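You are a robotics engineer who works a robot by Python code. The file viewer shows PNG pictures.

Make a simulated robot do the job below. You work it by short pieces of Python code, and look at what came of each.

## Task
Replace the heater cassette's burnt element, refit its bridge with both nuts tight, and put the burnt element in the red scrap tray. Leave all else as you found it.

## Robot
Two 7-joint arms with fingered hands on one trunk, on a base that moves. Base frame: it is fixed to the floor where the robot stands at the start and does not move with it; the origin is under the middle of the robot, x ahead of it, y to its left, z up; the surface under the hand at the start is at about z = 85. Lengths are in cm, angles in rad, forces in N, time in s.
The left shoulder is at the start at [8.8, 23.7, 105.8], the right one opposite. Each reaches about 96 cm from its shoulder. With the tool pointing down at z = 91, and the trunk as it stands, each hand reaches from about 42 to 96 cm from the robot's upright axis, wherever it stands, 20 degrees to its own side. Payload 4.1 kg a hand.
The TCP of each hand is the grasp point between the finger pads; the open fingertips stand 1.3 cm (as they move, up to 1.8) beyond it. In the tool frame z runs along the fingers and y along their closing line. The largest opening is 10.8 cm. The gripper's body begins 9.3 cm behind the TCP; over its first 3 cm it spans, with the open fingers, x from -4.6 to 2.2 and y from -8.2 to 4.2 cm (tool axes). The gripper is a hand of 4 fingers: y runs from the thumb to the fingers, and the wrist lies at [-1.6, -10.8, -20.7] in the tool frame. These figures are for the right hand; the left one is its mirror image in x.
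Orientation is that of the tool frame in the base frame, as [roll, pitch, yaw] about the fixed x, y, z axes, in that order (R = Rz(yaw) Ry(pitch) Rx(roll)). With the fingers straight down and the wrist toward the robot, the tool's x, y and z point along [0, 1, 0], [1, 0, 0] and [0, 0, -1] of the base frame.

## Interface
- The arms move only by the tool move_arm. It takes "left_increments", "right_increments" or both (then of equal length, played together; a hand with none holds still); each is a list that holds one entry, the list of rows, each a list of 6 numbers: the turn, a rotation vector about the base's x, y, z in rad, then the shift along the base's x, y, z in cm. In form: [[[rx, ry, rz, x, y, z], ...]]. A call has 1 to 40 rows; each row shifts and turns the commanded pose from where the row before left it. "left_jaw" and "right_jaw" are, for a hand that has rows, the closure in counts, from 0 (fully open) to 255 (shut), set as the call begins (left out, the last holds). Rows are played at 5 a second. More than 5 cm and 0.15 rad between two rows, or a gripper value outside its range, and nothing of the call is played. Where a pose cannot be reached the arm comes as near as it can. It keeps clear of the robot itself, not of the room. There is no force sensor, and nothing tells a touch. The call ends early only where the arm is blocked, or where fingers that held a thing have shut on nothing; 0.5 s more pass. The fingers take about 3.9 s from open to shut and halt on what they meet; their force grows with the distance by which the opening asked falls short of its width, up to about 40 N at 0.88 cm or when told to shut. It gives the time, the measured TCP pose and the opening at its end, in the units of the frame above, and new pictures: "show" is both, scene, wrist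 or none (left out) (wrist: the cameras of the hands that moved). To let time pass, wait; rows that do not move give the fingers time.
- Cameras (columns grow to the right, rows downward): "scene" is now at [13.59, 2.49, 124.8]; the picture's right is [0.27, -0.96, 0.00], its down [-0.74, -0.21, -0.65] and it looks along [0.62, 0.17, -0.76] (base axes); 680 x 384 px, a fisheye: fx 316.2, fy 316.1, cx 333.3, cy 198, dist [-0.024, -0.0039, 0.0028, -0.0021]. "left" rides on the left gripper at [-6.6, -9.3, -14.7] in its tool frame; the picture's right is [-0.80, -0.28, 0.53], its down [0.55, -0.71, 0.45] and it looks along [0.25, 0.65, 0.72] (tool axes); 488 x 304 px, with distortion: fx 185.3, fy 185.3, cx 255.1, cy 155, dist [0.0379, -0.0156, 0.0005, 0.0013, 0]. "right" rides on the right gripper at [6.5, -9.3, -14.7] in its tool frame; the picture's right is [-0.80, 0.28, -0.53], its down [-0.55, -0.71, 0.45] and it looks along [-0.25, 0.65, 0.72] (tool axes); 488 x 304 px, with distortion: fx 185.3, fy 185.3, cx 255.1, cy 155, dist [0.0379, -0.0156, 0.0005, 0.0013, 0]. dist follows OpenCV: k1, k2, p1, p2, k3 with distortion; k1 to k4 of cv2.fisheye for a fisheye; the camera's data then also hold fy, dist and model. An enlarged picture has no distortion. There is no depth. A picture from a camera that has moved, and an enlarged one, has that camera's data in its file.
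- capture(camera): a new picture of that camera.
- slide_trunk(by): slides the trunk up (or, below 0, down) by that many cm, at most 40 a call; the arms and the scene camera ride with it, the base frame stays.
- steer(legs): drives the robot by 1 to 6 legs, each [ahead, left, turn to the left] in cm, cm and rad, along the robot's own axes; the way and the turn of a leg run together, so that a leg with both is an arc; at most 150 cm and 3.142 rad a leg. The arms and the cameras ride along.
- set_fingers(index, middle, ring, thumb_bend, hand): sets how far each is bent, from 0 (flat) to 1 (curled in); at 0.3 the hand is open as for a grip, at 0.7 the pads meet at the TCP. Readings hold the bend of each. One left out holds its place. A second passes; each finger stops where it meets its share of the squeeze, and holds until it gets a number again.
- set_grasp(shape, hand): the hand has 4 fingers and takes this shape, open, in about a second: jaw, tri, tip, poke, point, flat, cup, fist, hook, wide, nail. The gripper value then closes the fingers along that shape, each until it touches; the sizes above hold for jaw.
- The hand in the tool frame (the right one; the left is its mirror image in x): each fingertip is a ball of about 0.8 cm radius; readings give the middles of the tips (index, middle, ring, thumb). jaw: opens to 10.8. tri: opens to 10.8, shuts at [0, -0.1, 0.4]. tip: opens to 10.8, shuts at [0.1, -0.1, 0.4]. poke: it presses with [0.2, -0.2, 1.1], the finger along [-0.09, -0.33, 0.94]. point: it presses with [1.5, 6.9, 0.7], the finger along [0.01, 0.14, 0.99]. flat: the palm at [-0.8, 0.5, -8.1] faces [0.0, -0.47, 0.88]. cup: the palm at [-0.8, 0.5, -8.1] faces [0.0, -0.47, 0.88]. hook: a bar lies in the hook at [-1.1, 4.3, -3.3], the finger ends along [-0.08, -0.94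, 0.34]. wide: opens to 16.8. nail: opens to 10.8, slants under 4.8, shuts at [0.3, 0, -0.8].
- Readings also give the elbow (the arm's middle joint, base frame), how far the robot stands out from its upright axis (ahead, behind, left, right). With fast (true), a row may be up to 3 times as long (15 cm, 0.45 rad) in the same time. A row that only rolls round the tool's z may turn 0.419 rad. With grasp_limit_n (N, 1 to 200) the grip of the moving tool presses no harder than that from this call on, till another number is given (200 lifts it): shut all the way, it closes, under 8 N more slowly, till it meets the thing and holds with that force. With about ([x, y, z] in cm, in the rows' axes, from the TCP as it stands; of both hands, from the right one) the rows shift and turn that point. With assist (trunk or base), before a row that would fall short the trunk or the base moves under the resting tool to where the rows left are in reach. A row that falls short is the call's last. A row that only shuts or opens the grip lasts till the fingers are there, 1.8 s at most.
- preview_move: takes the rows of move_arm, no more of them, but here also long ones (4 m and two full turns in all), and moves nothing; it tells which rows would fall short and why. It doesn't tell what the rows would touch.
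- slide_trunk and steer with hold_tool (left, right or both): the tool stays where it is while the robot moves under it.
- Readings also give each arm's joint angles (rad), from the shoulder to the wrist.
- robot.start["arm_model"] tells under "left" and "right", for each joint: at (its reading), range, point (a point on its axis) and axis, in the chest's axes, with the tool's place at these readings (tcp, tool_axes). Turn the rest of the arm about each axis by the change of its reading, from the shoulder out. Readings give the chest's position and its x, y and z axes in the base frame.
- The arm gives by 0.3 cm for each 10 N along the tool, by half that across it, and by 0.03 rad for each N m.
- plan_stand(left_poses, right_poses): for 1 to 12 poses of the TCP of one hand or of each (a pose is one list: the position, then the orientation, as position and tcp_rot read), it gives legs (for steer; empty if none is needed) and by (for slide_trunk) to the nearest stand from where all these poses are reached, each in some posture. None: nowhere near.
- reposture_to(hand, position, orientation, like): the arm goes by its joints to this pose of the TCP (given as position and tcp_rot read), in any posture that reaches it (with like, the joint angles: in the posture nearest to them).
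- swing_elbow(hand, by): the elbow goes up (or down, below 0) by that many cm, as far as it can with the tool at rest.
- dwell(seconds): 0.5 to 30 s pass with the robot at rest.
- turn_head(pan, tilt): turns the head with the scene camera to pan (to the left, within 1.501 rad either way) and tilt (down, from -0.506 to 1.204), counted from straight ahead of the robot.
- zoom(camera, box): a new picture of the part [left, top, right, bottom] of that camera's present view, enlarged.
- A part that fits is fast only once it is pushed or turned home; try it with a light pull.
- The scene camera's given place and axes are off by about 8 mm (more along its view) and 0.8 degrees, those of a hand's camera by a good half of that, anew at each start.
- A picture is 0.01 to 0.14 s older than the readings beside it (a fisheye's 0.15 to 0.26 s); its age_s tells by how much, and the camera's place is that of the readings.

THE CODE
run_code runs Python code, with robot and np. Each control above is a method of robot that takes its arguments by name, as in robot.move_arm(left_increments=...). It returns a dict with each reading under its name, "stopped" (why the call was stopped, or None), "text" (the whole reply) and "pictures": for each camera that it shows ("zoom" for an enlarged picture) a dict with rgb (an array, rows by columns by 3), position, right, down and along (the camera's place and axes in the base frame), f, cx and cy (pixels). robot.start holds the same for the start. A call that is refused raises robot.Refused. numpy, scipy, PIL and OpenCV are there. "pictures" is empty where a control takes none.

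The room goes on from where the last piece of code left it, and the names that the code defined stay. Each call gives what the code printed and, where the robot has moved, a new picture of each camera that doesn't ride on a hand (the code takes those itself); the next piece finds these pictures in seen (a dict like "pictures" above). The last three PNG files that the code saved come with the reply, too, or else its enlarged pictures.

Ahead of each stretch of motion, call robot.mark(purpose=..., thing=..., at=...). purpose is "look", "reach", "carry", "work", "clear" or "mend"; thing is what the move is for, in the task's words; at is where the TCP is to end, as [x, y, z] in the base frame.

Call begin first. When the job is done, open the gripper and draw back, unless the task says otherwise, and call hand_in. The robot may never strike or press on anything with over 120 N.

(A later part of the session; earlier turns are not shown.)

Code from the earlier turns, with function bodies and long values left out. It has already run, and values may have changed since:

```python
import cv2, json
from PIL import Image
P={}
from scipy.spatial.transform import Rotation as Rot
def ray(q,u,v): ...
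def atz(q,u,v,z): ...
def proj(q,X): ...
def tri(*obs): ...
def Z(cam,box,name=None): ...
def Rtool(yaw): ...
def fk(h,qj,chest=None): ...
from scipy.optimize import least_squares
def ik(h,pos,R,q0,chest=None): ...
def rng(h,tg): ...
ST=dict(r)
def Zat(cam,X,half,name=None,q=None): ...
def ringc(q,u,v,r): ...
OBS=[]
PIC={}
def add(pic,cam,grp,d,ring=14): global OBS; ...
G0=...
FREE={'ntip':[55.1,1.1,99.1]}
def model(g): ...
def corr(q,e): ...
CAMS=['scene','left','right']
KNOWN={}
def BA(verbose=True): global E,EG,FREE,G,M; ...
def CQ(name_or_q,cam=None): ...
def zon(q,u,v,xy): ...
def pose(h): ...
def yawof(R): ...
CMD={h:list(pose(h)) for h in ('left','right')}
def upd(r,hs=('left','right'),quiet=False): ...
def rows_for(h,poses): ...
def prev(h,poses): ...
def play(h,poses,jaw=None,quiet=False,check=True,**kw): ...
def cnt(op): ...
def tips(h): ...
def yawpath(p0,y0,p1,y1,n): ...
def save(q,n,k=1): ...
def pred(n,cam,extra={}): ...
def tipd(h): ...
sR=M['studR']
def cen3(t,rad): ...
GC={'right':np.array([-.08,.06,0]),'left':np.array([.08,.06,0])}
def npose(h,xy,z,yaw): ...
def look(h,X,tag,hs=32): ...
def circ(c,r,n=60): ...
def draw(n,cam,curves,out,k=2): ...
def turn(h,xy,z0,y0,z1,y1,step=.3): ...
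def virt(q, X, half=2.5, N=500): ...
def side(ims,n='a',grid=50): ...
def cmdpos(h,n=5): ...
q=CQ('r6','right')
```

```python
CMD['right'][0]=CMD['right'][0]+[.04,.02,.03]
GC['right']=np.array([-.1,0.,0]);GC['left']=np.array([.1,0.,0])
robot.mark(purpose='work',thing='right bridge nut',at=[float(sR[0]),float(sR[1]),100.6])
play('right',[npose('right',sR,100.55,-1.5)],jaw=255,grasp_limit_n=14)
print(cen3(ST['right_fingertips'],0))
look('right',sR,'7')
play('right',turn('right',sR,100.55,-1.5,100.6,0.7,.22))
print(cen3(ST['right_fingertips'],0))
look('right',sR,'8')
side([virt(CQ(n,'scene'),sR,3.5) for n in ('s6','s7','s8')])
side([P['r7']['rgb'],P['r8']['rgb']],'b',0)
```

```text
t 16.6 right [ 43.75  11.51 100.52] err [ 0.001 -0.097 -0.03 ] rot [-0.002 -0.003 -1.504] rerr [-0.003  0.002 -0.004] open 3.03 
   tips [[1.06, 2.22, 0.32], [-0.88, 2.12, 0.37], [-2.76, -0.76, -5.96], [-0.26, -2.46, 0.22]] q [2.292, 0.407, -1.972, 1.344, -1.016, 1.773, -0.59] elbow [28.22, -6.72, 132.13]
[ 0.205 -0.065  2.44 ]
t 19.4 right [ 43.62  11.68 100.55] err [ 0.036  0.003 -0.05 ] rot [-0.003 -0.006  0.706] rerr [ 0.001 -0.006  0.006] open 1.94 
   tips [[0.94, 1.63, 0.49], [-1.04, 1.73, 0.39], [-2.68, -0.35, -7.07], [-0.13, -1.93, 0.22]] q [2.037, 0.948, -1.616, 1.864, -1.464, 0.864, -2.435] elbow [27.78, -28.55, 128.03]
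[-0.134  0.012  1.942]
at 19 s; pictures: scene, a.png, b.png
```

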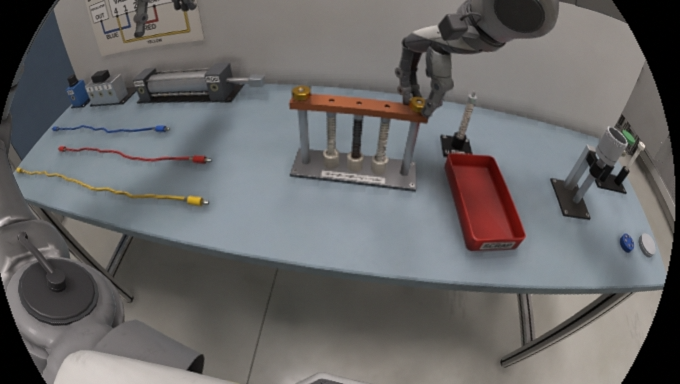

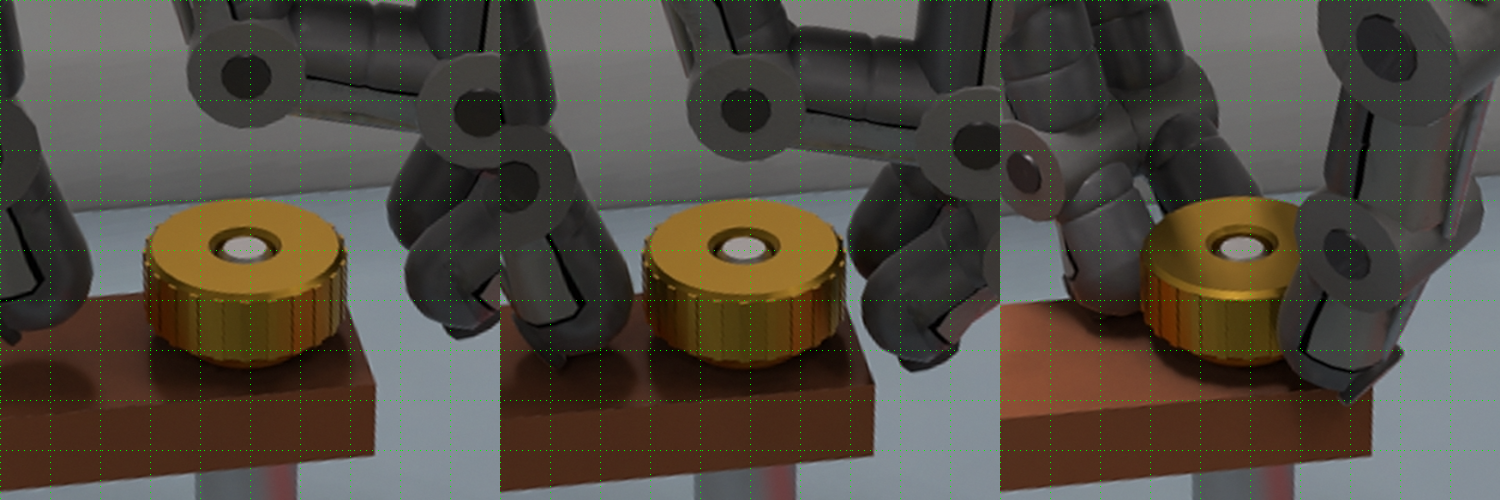

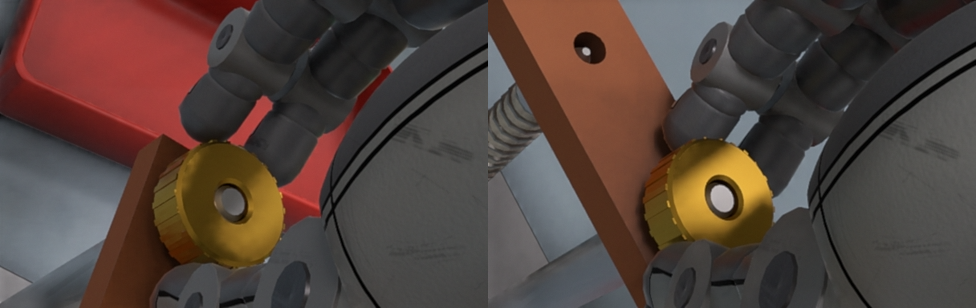

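```python
def gold(im):
    hsv=cv2.cvtColor(im,cv2.COLOR_RGB2HSV)
    m=((hsv[...,0]>=15)&(hsv[...,0]<=35)&(hsv[...,1]>110)&(hsv[...,2]>35)).astype(np.uint8)
    return cv2.morphologyEx(m,cv2.MORPH_OPEN,np.ones((5,5)))
def nutrise(n,X):
    q=CQ(n,'scene');m=gold(virt(q,X));ys,xs=np.nonzero(m)
    a=X-q['position'];el=np.arctan2(-a[2],np.hypot(*a[:2]))
    return round(((249.5-ys.min())/100-1.33*np.sin(el))/np.cos(el),3)
print([nutrise(n,sR) for n in ('z1b','s6','s7','s8')])
def back(h,xy,z0,y0,z1,y1,op=4.2,hop=.25,**kw):
    pp=turn(h,xy,z0,y0,z1,y1,.4);n=len(pp)
    pp=[(p+[0,0,hop*min(1,2*np.sin(np.pi*(i+1)/n))],R) for i,(p,R) in enumerate(pp)]
    return play(h,[tuple(CMD[h])]+pp,jaw=cnt(op),**kw)
def fwd(h,xy,z0,y0,z1,y1,f=14,step=.28,**kw):
    return play(h,[tuple(CMD[h])]+turn(h,xy,z0,y0,z1,y1,step),jaw=255,grasp_limit_n=f,**kw)
play('right',[tuple(CMD['right'])],jaw=cnt(4.2))
pp=turn('right',sR,100.6,.7,100.63,-4.5,.4);n=len(pp)
play('right',[(p+[0,0,.25*min(1,2*np.sin(np.pi*(i+1)/n))],R) for i,(p,R) in enumerate(pp)])
look('right',sR,'9')
fwd('right',sR,100.63,-4.5,100.8,.7);print(len(turn('right',sR,100.63,-4.5,100.8,.7,.28)))
look('right',sR,'10')
print([nutrise(n,sR) for n in ('s9','s10')])
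side([virt(CQ(n,'scene'),sR) for n in ('s8','s9','s10')])
side([P['r9']['rgb'],P['r10']['rgb']],'b',0)
```

```text
[0.002, 0.049, 0.038, 0.094]
t 20.9 right [ 43.55  11.61 100.64] err [-0.034 -0.067  0.04 ] rot [ 0.002 -0.002  0.703] rerr [0.003 0.    0.003] open 4.27 
   tips [[0.98, 2.82, 0.54], [-0.91, 2.92, 0.36], [-2.7, -0.72, -6.1], [-0.28, -2.95, 0.34]] q [2.033, 0.949, -1.614, 1.861, -1.457, 0.866, -2.435] elbow [27.98, -28.47, 127.72]
t 24.3 right [ 43.53  11.64 100.64] err [-0.021  0.061  0.01 ] rot [-0.001 -0.001  1.789] rerr [ 0.001 -0.001  0.006] open 4.26 
   tips [[0.98, 2.82, 0.54], [-0.91, 2.92, 0.36], [-2.71, -0.78, -5.98], [-0.28, -2.95, 0.34]] q [2.257, 0.827, -2.248, 1.714, -0.01, 0.799, 1.658] elbow [26.66, -23.51, 132.56]
t 30.1 right [ 43.45  11.83 100.58] err [-0.134  0.153 -0.22 ] rot [ 0.001 -0.003  0.7  ] rerr [ 0.002 -0.001  0.   ] open 2.13 
   tips [[1.07, 1.42, 0.42], [-0.91, 1.89, 0.31], [-2.7, -0.5, -7.09], [-0.14, -1.86, 0.21]] q [1.998, 0.948, -1.56, 1.861, -1.482, 0.906, -2.424] elbow [28.58, -28.74, 126.86]
20
[0.074, 0.189]
at 30 s; pictures: scene, a.png, b.png
```

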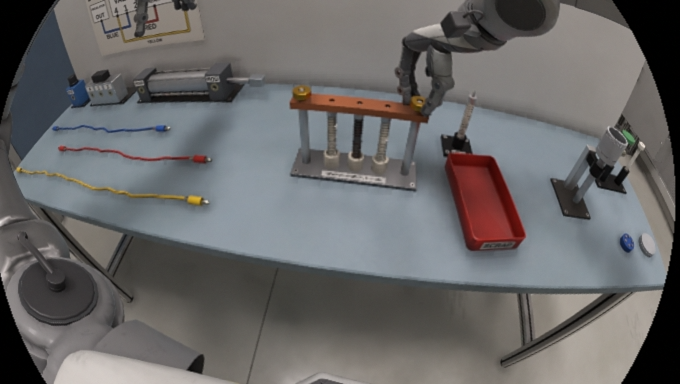

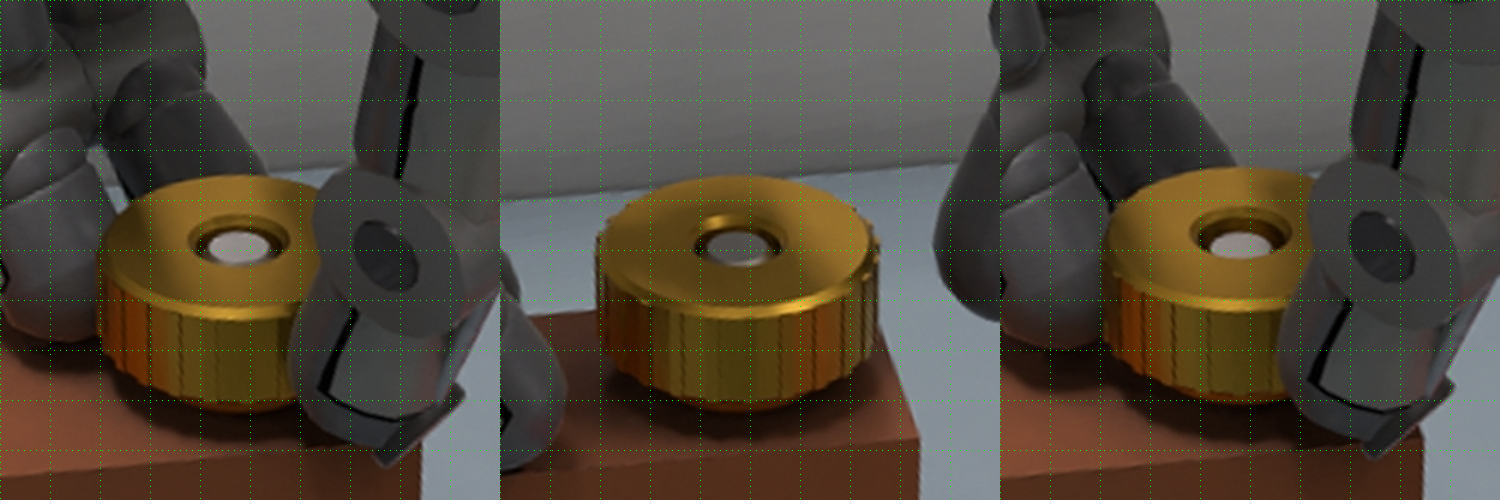

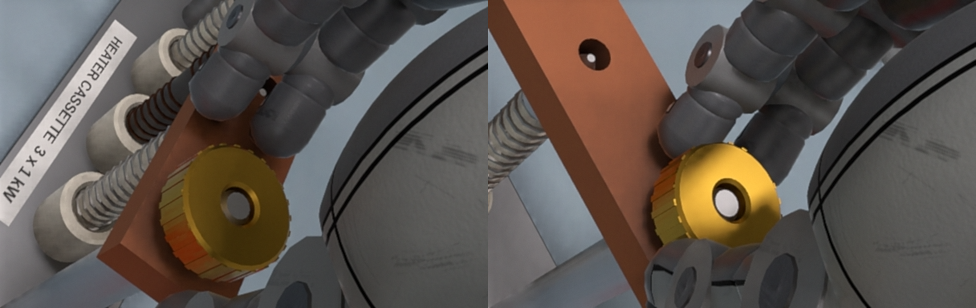

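```python
rise={'right':0.185};K=[10];LOG=[]
def unscrew(h,X,ya,yb,nmax,zb=100.58):
    ims=[]
    for i in range(nmax):
        z0=zb+rise[h];dz=(yb-ya)/2/np.pi*.125
        back(h,X,CMD[h][0][2],yb,z0,ya,quiet=True)
        fwd(h,X,z0,ya,z0+dz+.12,yb,quiet=True)
        K[0]+=1;t=str(K[0]);look(h,X,t);m=nutrise('s'+t,X);ims.append('s'+t)
        print(t,ST['time_s'],'rise',m,'exp',round(rise[h]+dz,3),'err',pose(h)[0]-CMD[h][0],cen3(ST[h+'_fingertips'],0),ST[h+'_joint angles'])
        LOG.append((h,t,m))
        odd=abs(m-rise[h]-dz)>.05 or cen3(ST[h+'_fingertips'],0)[2]<1.7
        rise[h]+=dz
        if odd:break
    side([virt(CQ(n,'scene'),X) for n in ims[-3:]]);save(P[h[0]+t],'b',2)
unscrew('right',sR,-4.5,.7,2)
```

```text
11 40.6 rise 0.303 exp 0.288 err [-0.124  0.013 -0.128] [-0.185  0.061  1.964] [2.039, 0.946, -1.611, 1.861, -1.463, 0.876, -2.429]
12 50.8 rise 0.398 exp 0.392 err [-0.084  0.113 -0.102] [-0.276 -0.033  1.873] [2.037, 0.944, -1.6, 1.857, -1.466, 0.89, -2.426]
at 51 s; pictures: scene, a.png, b.png
```

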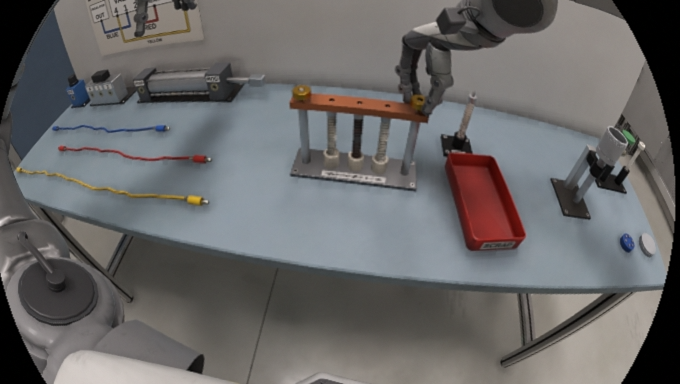

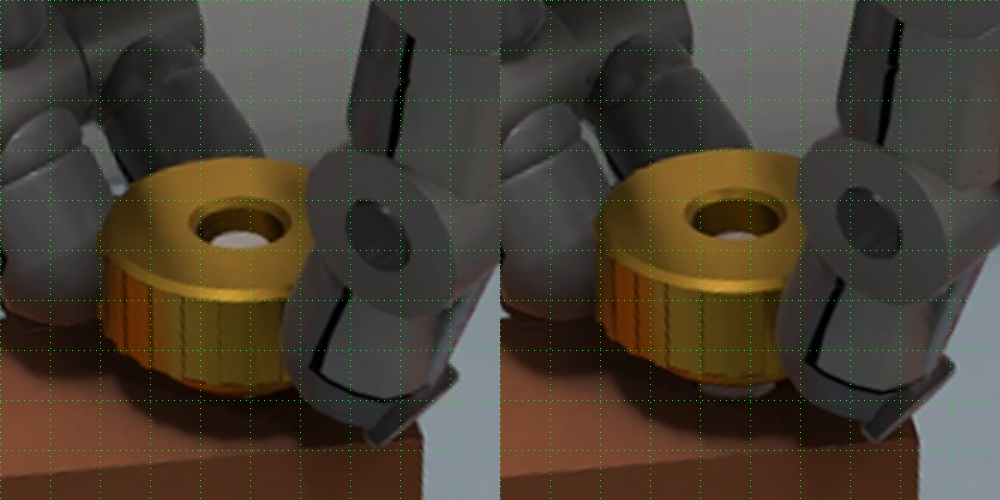

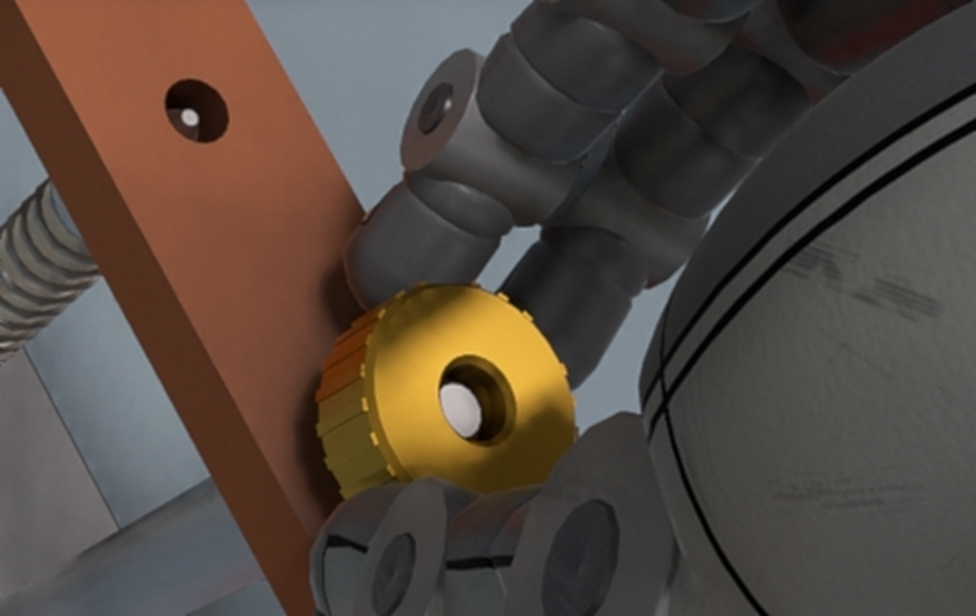

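```python
unscrew('right',sR,-4.5,.7,3,zb=100.66)
```

```text
13 61.4 rise 0.511 exp 0.495 err [ 0.066  0.093 -0.145] [-0.113  0.041  1.881] [2.03, 0.946, -1.593, 1.855, -1.464, 0.89, -2.429]
14 72.0 rise 0.628 exp 0.599 err [ 0.086  0.003 -0.139] [-0.244 -0.006  1.952] [2.037, 0.946, -1.595, 1.857, -1.464, 0.892, -2.424]
15 82.4 rise 0.652 exp 0.702 err [-0.004  0.003 -0.192] [-0.188  0.006  1.897] [2.025, 0.948, -1.58, 1.854, -1.463, 0.902, -2.431]
at 82 s; pictures: scene, a.png, b.png
```

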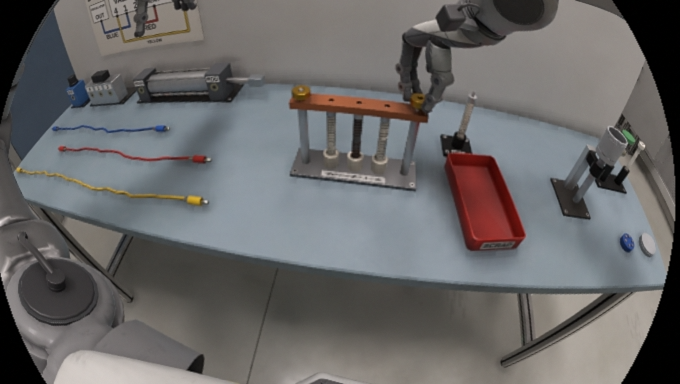

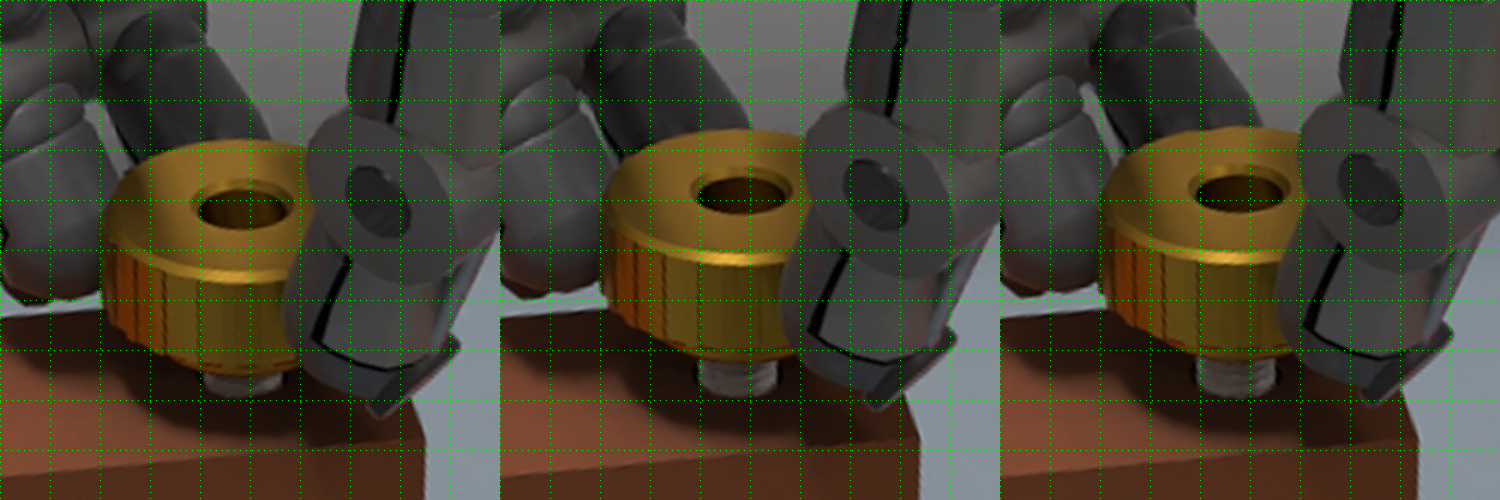

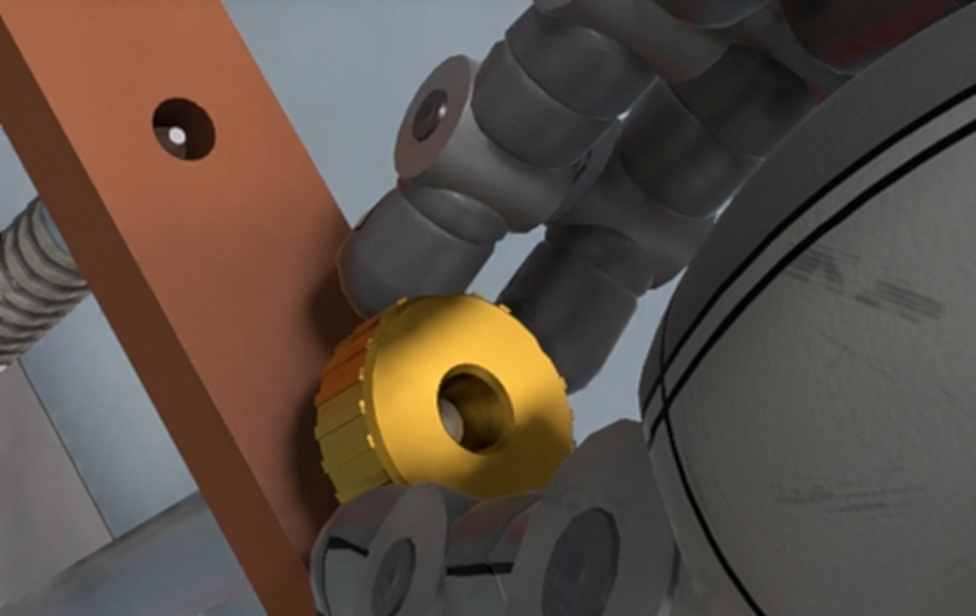

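```python
p,R=CMD['right']
play('right',[(p+[0,0,.15],R),(p+[0,0,.3],R)])
look('right',sR,'16');K[0]=16;print(nutrise('s16',sR),cen3(ST['right_fingertips'],0))
side([virt(CQ(n,'scene'),sR) for n in ('s15','s16')]);save(P['r16'],'b',2)
```

```text
t 83.3 right [ 43.46  11.83 101.63] err [-0.124  0.153 -0.152] rot [ 0.001 -0.004  0.694] rerr [ 0.003 -0.002 -0.006] open 1.91 
   tips [[1.02, 1.35, 0.45], [-1.0, 1.72, 0.35], [-2.68, -0.5, -7.1], [-0.15, -1.97, 0.25]] q [2.026, 0.948, -1.576, 1.848, -1.454, 0.906, -2.435] elbow [28.25, -28.62, 127.86]
0.861 [-0.282 -0.057  1.917]
at 83 s; pictures: scene, a.png, b.png
```

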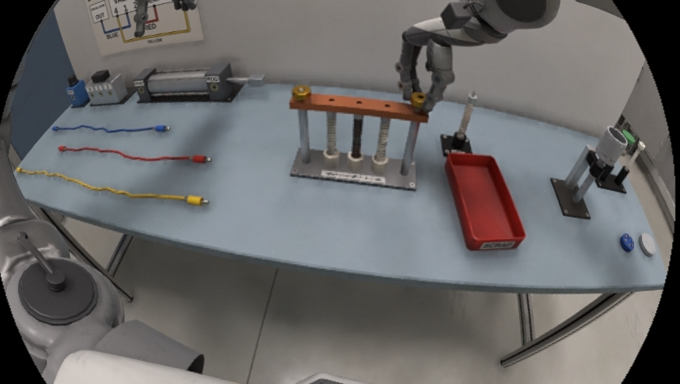

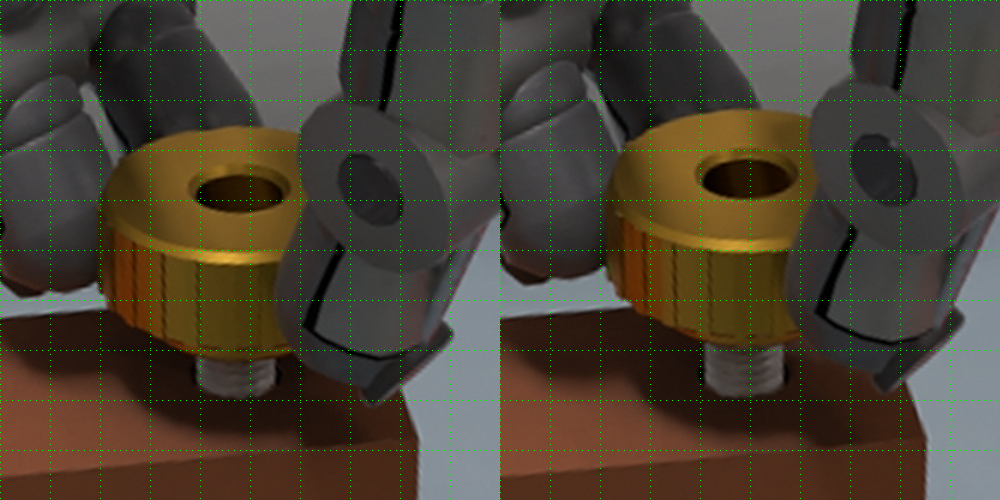

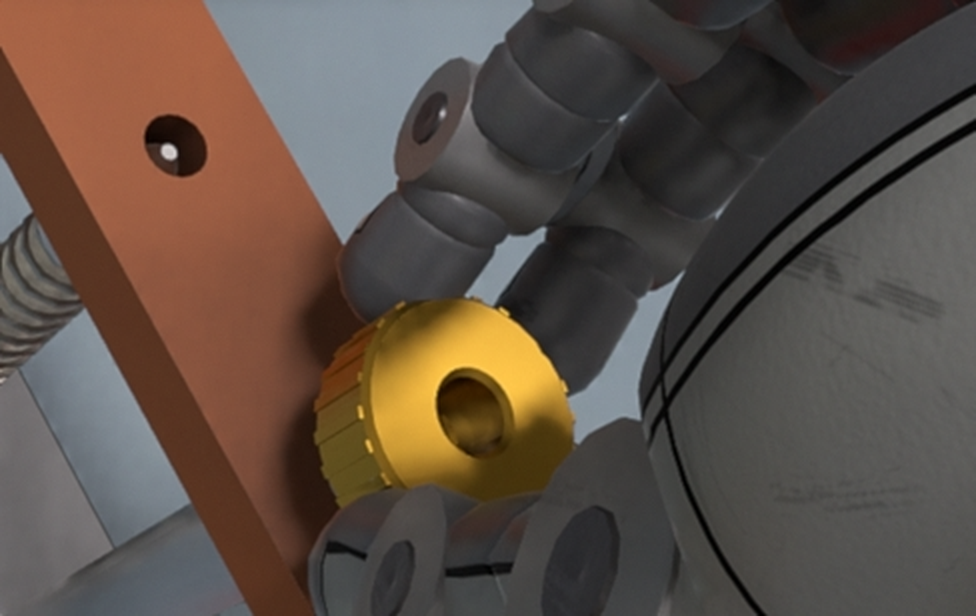

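```python
q=CQ('z1b')
a=atz(q,35,536,G['zp']-.03);print(a,zon(q,36,548,a))
a=atz(q,601,603,G['zp']-.03);print(a,zon(q,598,615,a))
print(tri((CQ('z1'),147,492),(CQ('z1b'),36,548)),tri((CQ('z1'),610,553),(CQ('z1b'),598,615),(CQ('r3a'),35,91)))
def line(p0,R0,p1,R1,ds=3.,da=.14,ease=True):
    p0=np.array(p0,float);p1=np.array(p1,float);rv=(R1*R0.inv()).as_rotvec()
    n=max(1,int(np.ceil(max(np.linalg.norm(p1-p0)/ds,np.linalg.norm(rv)/da)-1e-9)))
    w=np.ones(n)
    if ease and n>1: w=np.r_[.5,np.ones(n-1),.5]
    return [(p0+(p1-p0)*s,Rot.from_rotvec(rv*s)*R0) for s in np.cumsum(w)/w.sum()]
def via(h,wps,start=None):
    p,R=CMD[h] if start is None else start;out=[]
    for w in wps:
        out+=line(p,R,w[0],w[1],w[2] if len(w)>2 else 3.,ease=False);p,R=out[-1]
    return out
p,R=CMD['right']
for yw,xy in ((0,[34,9]),(-.3,[34,9]),(-.6,[33,9]),(0,[33,12])):
    pp=via('right',[(p+[0,0,1.6],R,.6),([39,10.5,103],Rtool(.3)),([xy[0]+.5,xy[1],97],Rtool(yw)),([*xy,88],Rtool(yw)),([*xy,86.9],Rtool(yw),.6)])
    print(yw,xy,prev('right',pp))
```

```text
[37.93  30.592 86.261] [37.919 30.614 85.6  ]
[40.397  9.072 86.261] [40.393  9.043 85.598]
(array([37.874, 30.599, 85.683]), array([0.026, 0.026])) (array([40.483,  9.06 , 85.503]), array([0.011, 0.029, 0.03 ]))
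0 [34, 9] (True, 'every row is in reach')
-0.3 [34, 9] (True, 'every row is in reach')
-0.6 [33, 9] (True, 'every row is in reach')
0 [33, 12] (True, 'every row is in reach')
at 83 s; pictures: scene
```

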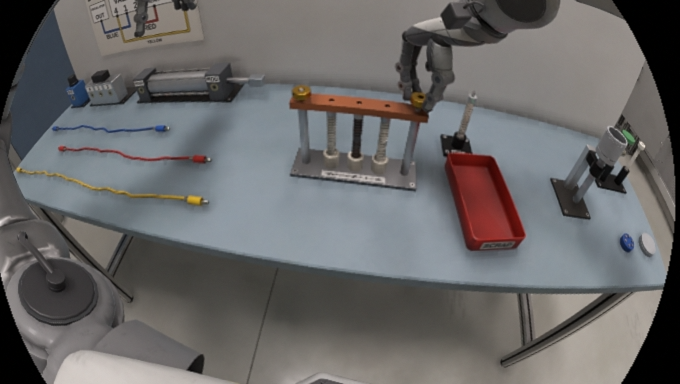

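```python
ZT=85.55
robot.mark(purpose='carry',thing='right bridge nut',at=[33.5,9,86.95])
pp=via('right',[(p+[0,0,1.6],R,.55),(p+[-1.5,-.3,2.0],Rtool(.6)),([38,10.3,103],Rtool(.3)),([34,9,97],Rtool(0)),([33.5,9,89.5],Rtool(0)),([33.5,9,88],Rtool(0)),([33.5,9,86.95],Rtool(0),.4)])
play('right',pp)
look('right',[33.5,9,86.5],'17');Zat('scene',sR,32,'s17b');K[0]=17
side([virt(CQ('s17','scene'),np.array([33.5,9,ZT]),4),virt(CQ('s17b','scene'),sR)]);save(P['r17'],'b',2)
```

```text
t 87.2 right [33.38  9.01 86.8 ] err [-0.12  0.01 -0.15] rot [-0.003 -0.004 -0.006] rerr [-0.003 -0.004 -0.006] open 1.96 
   tips [[1.0, 1.35, 0.39], [-1.0, 1.72, 0.35], [-2.68, -0.5, -7.1], [-0.15, -1.97, 0.25]] q [2.155, 0.62, -1.806, 2.255, -1.899, 1.206, -0.963] elbow [30.56, -15.84, 130.03]
at 87 s; pictures: scene, a.png, b.png
```

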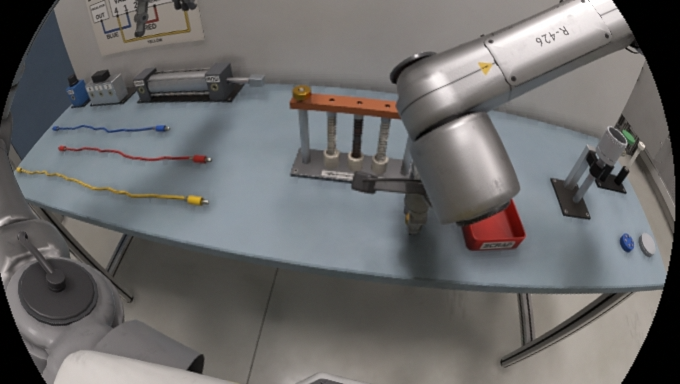

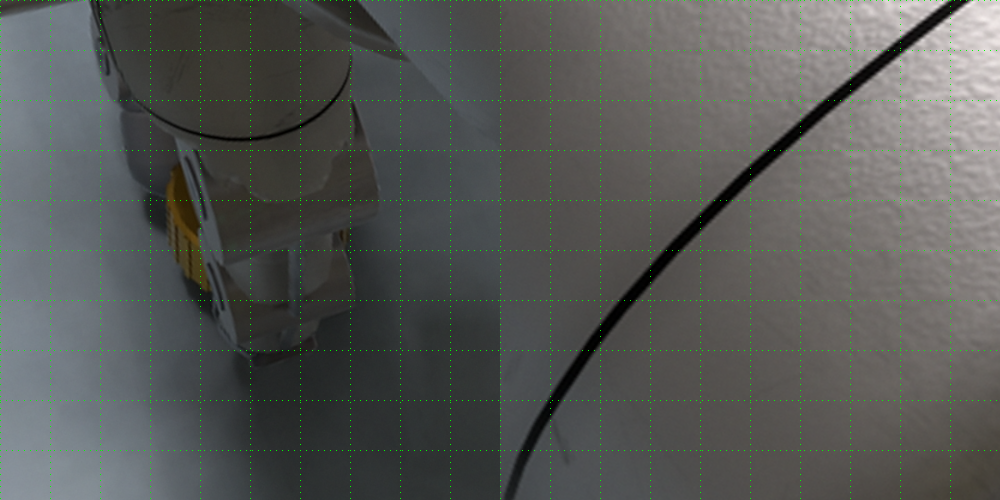

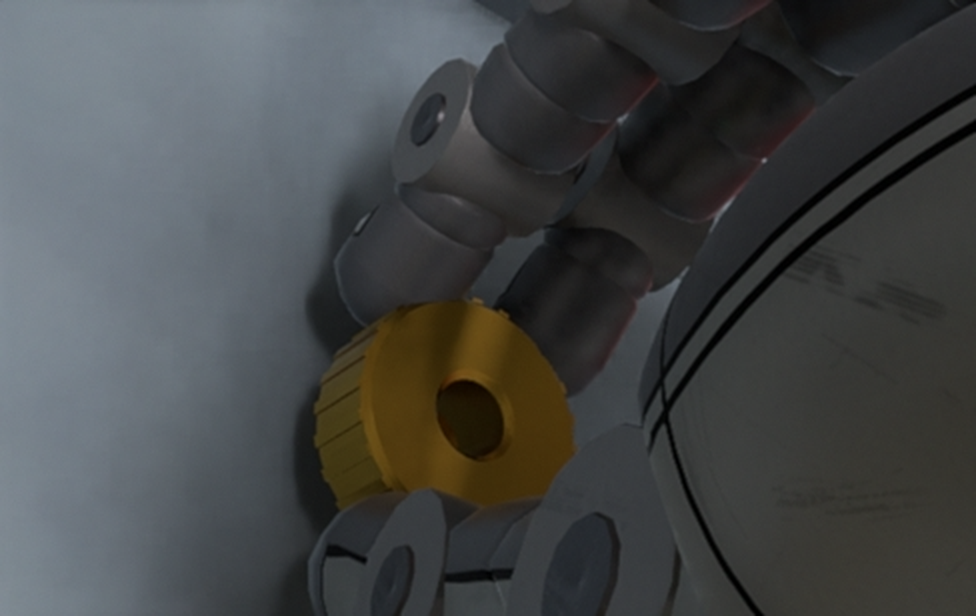

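```python
p,R=CMD['right']
pp=[(p,R)]+via('right',[(p+[0,0,2.5],R,1.3),([34,7.5,96],Rtool(.15)),([38,0,102.5],Rtool(.55)),([39,-2,103],Rtool(.6))])
print(prev('right',pp))
robot.mark(purpose='clear',thing='right bridge nut',at=[39,-2,103])
play('right',pp,jaw=cnt(4.2))
Zat('scene',[33.5,9,86.5],32,'s18a');Zat('scene',sR,32,'s18b');K[0]=18
side([virt(CQ('s18a','scene'),np.array([33.5,9,ZT+1.45])),virt(CQ('s18b','scene'),sR)])
q=robot.capture(camera='right')['pictures']['right'];save(q,'b',2)
```

```text
(True, 'every row is in reach')
t 91.1 right [ 38.88  -1.79 102.73] err [-0.12  0.21 -0.27] rot [ 0.003 -0.011  0.594] rerr [ 0.008 -0.007 -0.006] open 4.24 
   tips [[0.94, 2.89, 0.5], [-1.01, 2.87, 0.45], [-2.7, -0.79, -5.95], [-0.25, -2.89, 0.29]] q [2.135, 1.347, -1.735, 2.107, -1.384, 0.878, -2.52] elbow [17.96, -39.61, 128.43]
at 91 s; pictures: scene, a.png, b.png
```

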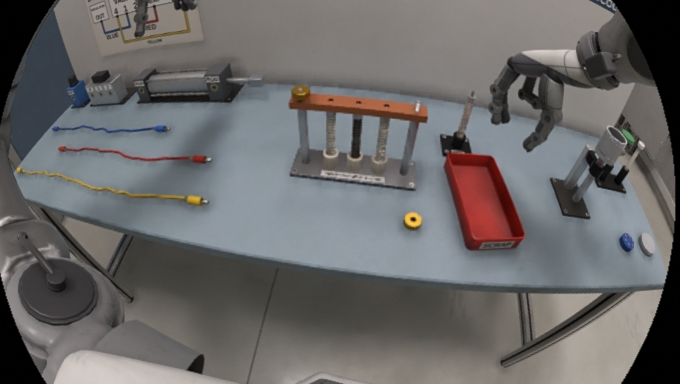

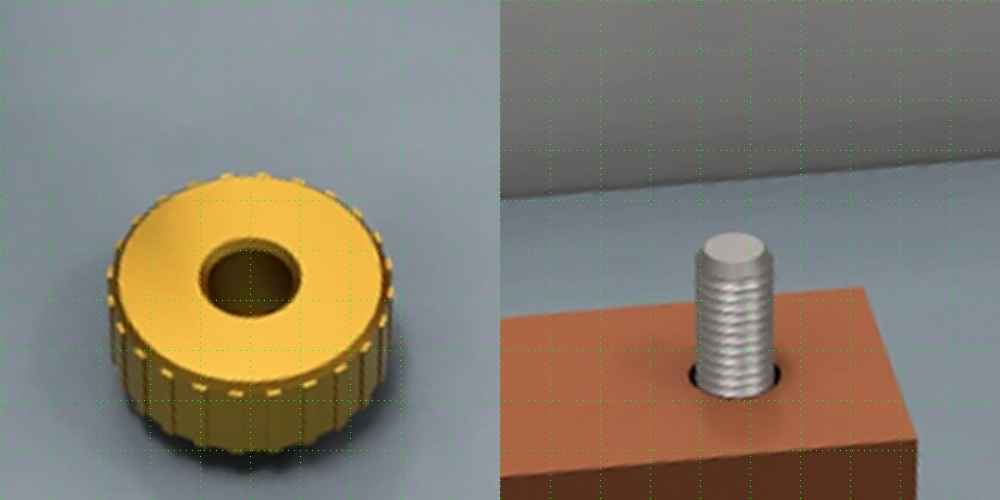

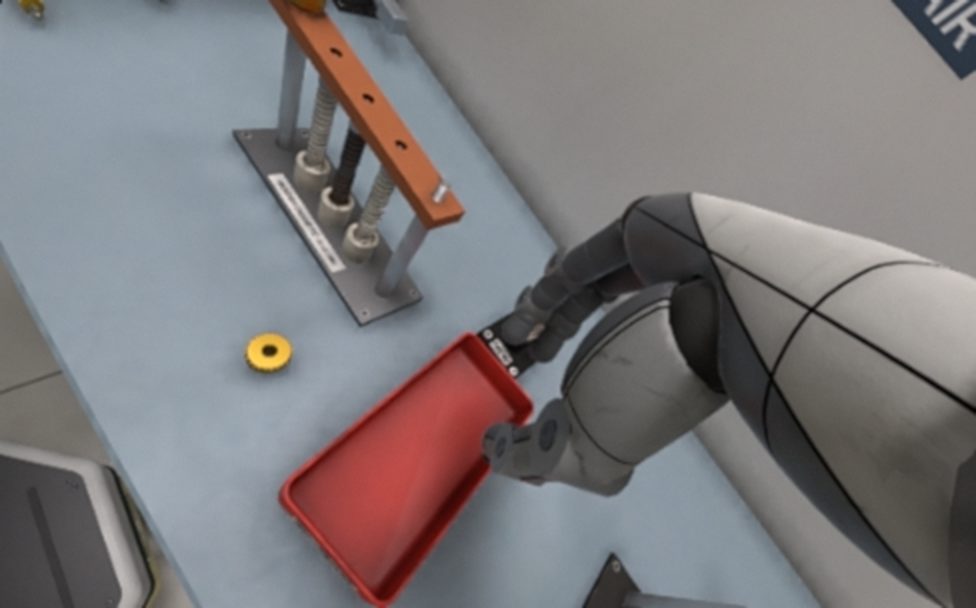

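```python
Z('right',[165,80,250,165],'r18a');Z('right',[105,0,205,85],'r18b');pred('r18a','right');pred('r18b','right')
print(cmdpos('left'),pose('left')[0]-CMD['left'][0])
sL=M['studL']
def prevraw(h,poses):
    return robot.preview_move(**{h+'_increments':[rows_for(h,poses)]})['text'].split('\n')[0]
for ya,yb in ((-3.4,1.8),(-3.8,1.4),(-3.0,2.2),(-.7,4.5),(-2,3.2)):
    pp=yawpath(CMD['left'][0],0,[sL[0],sL[1],105],ya/2,3)+yawpath([sL[0],sL[1],105],ya/2,[sL[0],sL[1],100.6],ya,2)
    for k in range(3):
        pp+=yawpath([sL[0],sL[1],100.6],ya,[sL[0],sL[1],100.9],yb,5)+yawpath([sL[0],sL[1],100.9],yb,[sL[0],sL[1],100.9],ya,5)
    print(ya,yb,prevraw('left',pp))
```

```text
r18a {'sFR': (156.0, 272.1), 'bFR': (282.7, 100.4), 'bFRb': (270.3, 120.4), 'nBL': (429.1, 281.4), 'sBR': (243.8, 236.1), 'bBR': (339.7, 86.3), 'bBRb': (326.5, 105.2), 'studR': (304.8, 32.8)}
r18b {'sFL': (129.6, 238.2), 'sBL': (235.2, 234.7), 'bBLb': (244.5, 7.6), 'h0': (294.9, 86.8), 'h1': (352.5, 168.7), 'h2': (411.7, 252.8)}
[[-0.131 -0.196 -0.015]
 [-0.169 -0.086  0.12 ]
 [-0.177 -0.077  0.056]
 [-0.149 -0.112  0.125]] [0.07 0.14 0.03]
Traceback (most recent call last):
  File "code29", line 11, in <module>
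    print(ya,yb,prevraw('left',pp))
                ~~~~~~~^^^^^^^^^^^
  File "code29", line 6, in prevraw
    return robot.preview_move(**{h+'_increments':[rows_for(h,poses)]})['text'].split('\n')[0]
           ~~~~~~~~~~~~~~~~~~^^^^^^^^^^^^^^^^^^^^^^^^^^^^^^^^^^^^^^^^^
Refused: row 27 goes too far
at 91 s; pictures: scene, 195_zoom.png, 196_zoom.png
```

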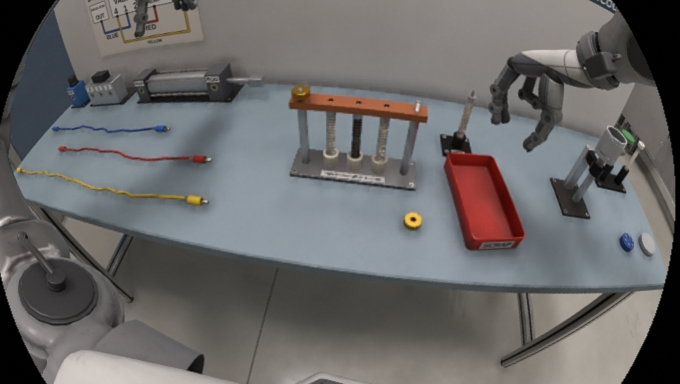

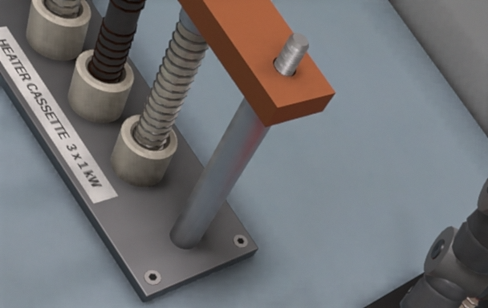

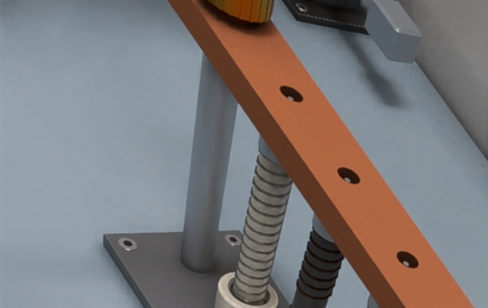

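```python
import inspect
add('r18a','right','r18',dict(sFR=(152.5,277),sBR=(240.5,241),studR=(300,39.5),bFR=(278,108),bBR=(335.5,93.5)),12)
add('r18b','right','r18',dict(sFL=(127,243.5),h0=(291,94),h1=(348.5,175.5),h2=(407.5,260)),13)
add('r6','right','r6',dict(studR=(222,208.5)));add('r4','right','r4',dict(studR=(230,210)));add('r8','right','r8',dict(studR=(234,197.5)));add('r9','right','r9',dict(studR=(238,205)))
def BA(verbose=True):
    global G,E,FREE,M,EG
    gk=list(G0);fk_=[k for k in FREE];gr=sorted({g for c,g in PIC.values()})
    x0=np.r_[[G[k] for k in gk],np.ravel([FREE[k] for k in fk_]),np.concatenate([E[c] for c in CAMS]),np.zeros(6*len(gr))]
    def un(x):
        g=dict(zip(gk,x));i=len(gk);f={k:x[i+3*j:i+3*j+3] for j,k in enumerate(fk_)};i+=3*len(fk_)
        e={c:x[i+6*j:i+6*j+6] for j,c in enumerate(CAMS)};i+=18
        eg={c:x[i+6*j:i+6*j+6] for j,c in enumerate(gr)};return g,f,e,eg
    def res(x,raw=False):
        g,f,e,eg=un(x);M=model(g);M.update(f);r=[]
        Q={p:corr(P[p],e[c]+eg[gp]) for p,(c,gp) in PIC.items()}
        for p,n,u,v in OBS:
            if n in KNOWN:
                X,sg=KNOWN[n];qq=Q[p] if PIC[p][0]=='scene' else corr(P[p],e[PIC[p][0]]);s=sg*qq['f']/np.linalg.norm(X-qq['position'])
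            else: X=M[n];qq=Q[p];s=1.0 if n[0] in 'sn' else 1.5
            r.append((proj(qq,X)[0]-[u,v])/(1 if raw else s))
        if raw:return r
        r.append(e['scene']/[.009,.009,.009,.6,.6,.8])
        for c in CAMS[1:]:r.append(e[c]/[.005,.005,.005,.28,.28,.4])
        for c in gr:r.append(eg[c]/([.0015,.0015,.0015,.04,.04,.04] if c[0]=='s' else [.003,.003,.003,.07,.07,.07]))
        for k in fk_:r.append((f[k]-FREE[k])/20)
        return np.concatenate(r)
    s=least_squares(res,x0,x_scale='jac',loss='soft_l1',f_scale=2);G,f,E,EG=un(s.x);FREE=f;M=model(G);M.update(f)
    sd=np.sqrt(np.diag(np.linalg.pinv(s.jac.T@s.jac)))
    if verbose:
        print({k:(round(G[k],3),round(sd[i],2)) for i,k in enumerate(gk)});print(f);print(E)
        print([(o[0],o[1],r.round(1)) for o,r in zip(OBS,res(s.x,True)) if np.linalg.norm(r)>2],s.cost);print(M['studR'],M['studL'])
BA();print(EG);sL=M['studL']
for ya,yb in ((-3.4,1.8),(-3.8,1.4),(-3.0,2.2),(-.7,4.5),(-2,3.2)):
    pp=yawpath(CMD['left'][0],0,[sL[0],sL[1],105],ya/2,3)+yawpath([sL[0],sL[1],105],ya/2,[sL[0],sL[1],100.6],ya,2)
    pp+=yawpath([sL[0],sL[1],100.6],ya,[sL[0],sL[1],101.2],yb,13)
    print(ya,yb,prevraw('left',pp))
```

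```text
{'cx': (42.645, 0.05), 'cy': (20.342, 0.05), 'psi': (0.11, 0.0), 'zp': (86.213, 0.11), 'a': (2.697, 0.02), 'b': (10.152, 0.04), 'L': (8.753, 0.03), 'zs': (100.927, 0.06), 'zb': (99.467, 0.07), 'd': (4.177, 0.02), 'w': (1.476, 0.01), 'l': (10.351, 0.04), 't': (1.186, 0.02), 'nx': (54.78, 0.08), 'ny': (1.588, 0.06), 'npsi': (0.109, 0.0), 'nz': (86.136, 0.13), 'na': (2.398, 0.01)}
{'ntip': array([54.765,  1.601, 99.279])}
{'scene': array([ 0.003,  0.009,  0.001, -1.528,  0.234, -0.249]), 'left': array([ 0.008,  0.   , -0.003, -0.062,  0.217,  0.249]), 'right': array([-0.004, -0.002, -0.005, -0.269,  0.125,  0.227])}
[('nr', 'bFR', array([-2.2, -0.5])), ('s2a', 'k2', array([ 4.2, -0. ])), ('r3b', 'k3', array([-1.3,  2.6])), ('r3b', 'k4', array([2.3, 5.1])), ('s3a', 'k5', array([ 2.6, -0.1]))] 25.15552803261205
[ 43.607  11.643 100.927] [ 41.683  29.042 100.927]
{'l0': array([ 0.002,  0.   , -0.001, -0.004,  0.013,  0.007]), 'r0': array([-0.001,  0.001, -0.001,  0.004,  0.007, -0.008]), 'r1': array([-0.   , -0.001,  0.   , -0.006,  0.001, -0.002]), 'r18': array([ 0.003,  0.001, -0.   ,  0.033, -0.082, -0.032]), 'r2': array([-0.001, -0.002, -0.001, -0.049,  0.019,  0.044]), 'r3': array([ 0.   ,  0.001,  0.   , -0.004,  0.   ,  0.005]), 'r4': array([-0.001, -0.001,  0.   , -0.031,  0.031, -0.006]), 'r6': array([ 0.003,  0.002, -0.   ,  0.055, -0.1  ,  0.016]), 'r8': array([-0.   ,  0.001, -0.   ,  0.026,  0.007, -0.002]), 'r9': array([ 0.001, -0.002,  0.   , -0.068, -0.028,  0.007]), 's0': array([-0.   ,  0.   ,  0.001,  0.02 , -0.008,  0.019]), 's1': array([ 0.   , -0.001, -0.001, -0.036,  0.009, -0.015]), 's2': array([-0.   ,  0.001,  0.   ,  0.012,  0.004, -0.004]), 's3': array([ 0.   , -0.   ,  0.   , -0.002, -0.003, -0.001])}
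-3.4 1.8 every row is in reach
-3.8 1.4 every row is in reach
-3.0 2.2 every row is in reach
-0.7 4.5 left hand would fall short: row 14, 15, 16, 17, 18 (row 14: joint 3, 5, 7 at its end (1 is at the shoulder); short by 0.2 cm and 0.436 rad; another posture of the arm reaches the last pose; with assist the robot looks for a place from which the rows are in reach)
-2 3.2 left hand would fall short: row 17, 18 (row 17: joint 3, 5, 7 at its end (1 is at the shoulder); short by 0.1 cm and 0.332 rad; another posture of the arm reaches the last pose; with assist the robot looks for a place from which the rows are in reach)
at 91 s; pictures: scene
```

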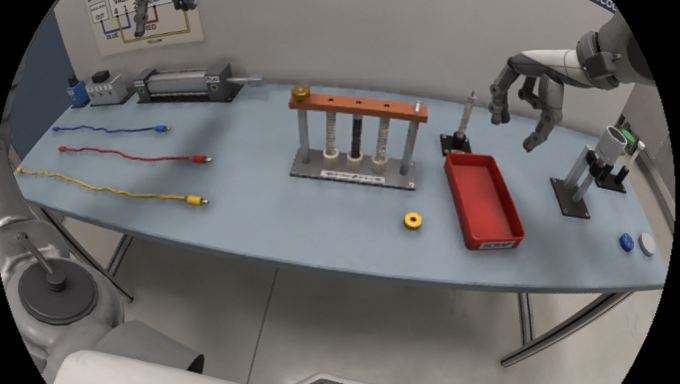

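```python
CMD['left'][0]=CMD['left'][0]+[-.086,.02,.1]
robot.mark(purpose='reach',thing='left bridge nut',at=[float(sL[0]),float(sL[1]),100.55])
r=robot.set_grasp(shape='tri',hand='left');upd(r,('left',))
APP=yawpath(CMD['left'][0],0,npose('left',sL,103.5,-3.4)[0],-3.4,24)
r=play('left',APP[:13],jaw=cnt(4.3),show='wrist');q=r['pictures']['left'];save(q,'a',2)
save(Zat('left',[42.6,24,93],45,'l19',q),'b');pred('l19','left')
r=play('left',APP[13:],show='wrist')
save(Z('left',[226,160,346,260],'l20'),'c');pred('l20','left',tipd('left'))
Zat('scene',sL+[0,0,1.5],40,'s20');K[0]=20
```

```text
t 92.0 left [ 42.8   53.12 113.38] err [ 0.166  0.09  -0.06 ] rot [-0.003 -0.     0.001] rerr [ 0.    -0.002  0.   ] open 10.52 
   tips [[-0.99, 6.18, 0.35], [0.97, 6.22, 0.47], [2.71, -0.84, -5.66], [0.69, -6.1, 0.25]] q [0.937, 1.602, -0.159, 2.065, 1.6, -1.672, 0.749] elbow [9.11, 70.01, 113.09]
t 95.7 left [ 42.13  39.87 108.21] err [-0.003 -0.219  0.154] rot [-0.004 -0.002 -1.837] rerr [-0.     0.004  0.005] open 4.28 
   tips [[-0.9, 2.91, 0.41], [1.01, 2.9, 0.37], [2.7, -0.66, -6.01], [0.25, -3.02, 0.26]] q [1.185, 1.236, -0.354, 1.754, 2.318, -1.848, -0.721] elbow [21.97, 64.13, 109.66]
l19 {'sFL': (388.5, 214.2), 'nFL': (105.5, 134.7), 'bFL': (275.2, 140.4), 'bFLb': (287.0, 150.7), 'sFR': (217.8, 82.3), 'nFR': (85.8, 111.9), 'bFR': (101.5, 1.7), 'bFRb': (112.7, 11.4), 'sBL': (334.2, 280.1), 'nBL': (72.5, 174.1), 'bBL': (235.9, 187.7), 'bBLb': (248.8, 196.7), 'sBR': (177.4, 130.8), 'nBR': (54.4, 149.2), 'bBR': (74.6, 33.6), 'bBRb': (86.4, 42.7), 'studL': (221.0, 135.2), 'studR': (82.1, 13.4), 'h0': (191.1, 107.7), 'h1': (155.8, 76.8), 'h2': (125.5, 50.4)}
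t 99.1 left [ 41.73  29.07 103.47] err [ 0.022 -0.068 -0.03 ] rot [ 0.004 -0.002  2.883] rerr [-0.003  0.003  0.   ] open 4.28 
   tips [[-0.9, 2.91, 0.41], [1.01, 2.9, 0.37], [2.7, -0.66, -6.01], [0.25, -3.02, 0.26]] q [1.943, 0.979, -1.477, 1.682, 2.56, -2.004, -2.194] elbow [28.73, 50.11, 125.42]
l20 {'sFL': (304.9, 146.4), 'bFL': (211.9, 74.9), 'bFLb': (225.7, 85.2), 'sBL': (385.9, 217.6), 'bBL': (265.7, 123.3), 'bBLb': (278.7, 132.6), 'studL': (189.5, 120.4), 'h0': (127.9, 229.5), 'T0': (154.3, 18.4), 'T1': (110.5, 47.2), 'T3': (179.6, 193.9)}
at 99 s; pictures: scene, a.png, b.png, c.png
```

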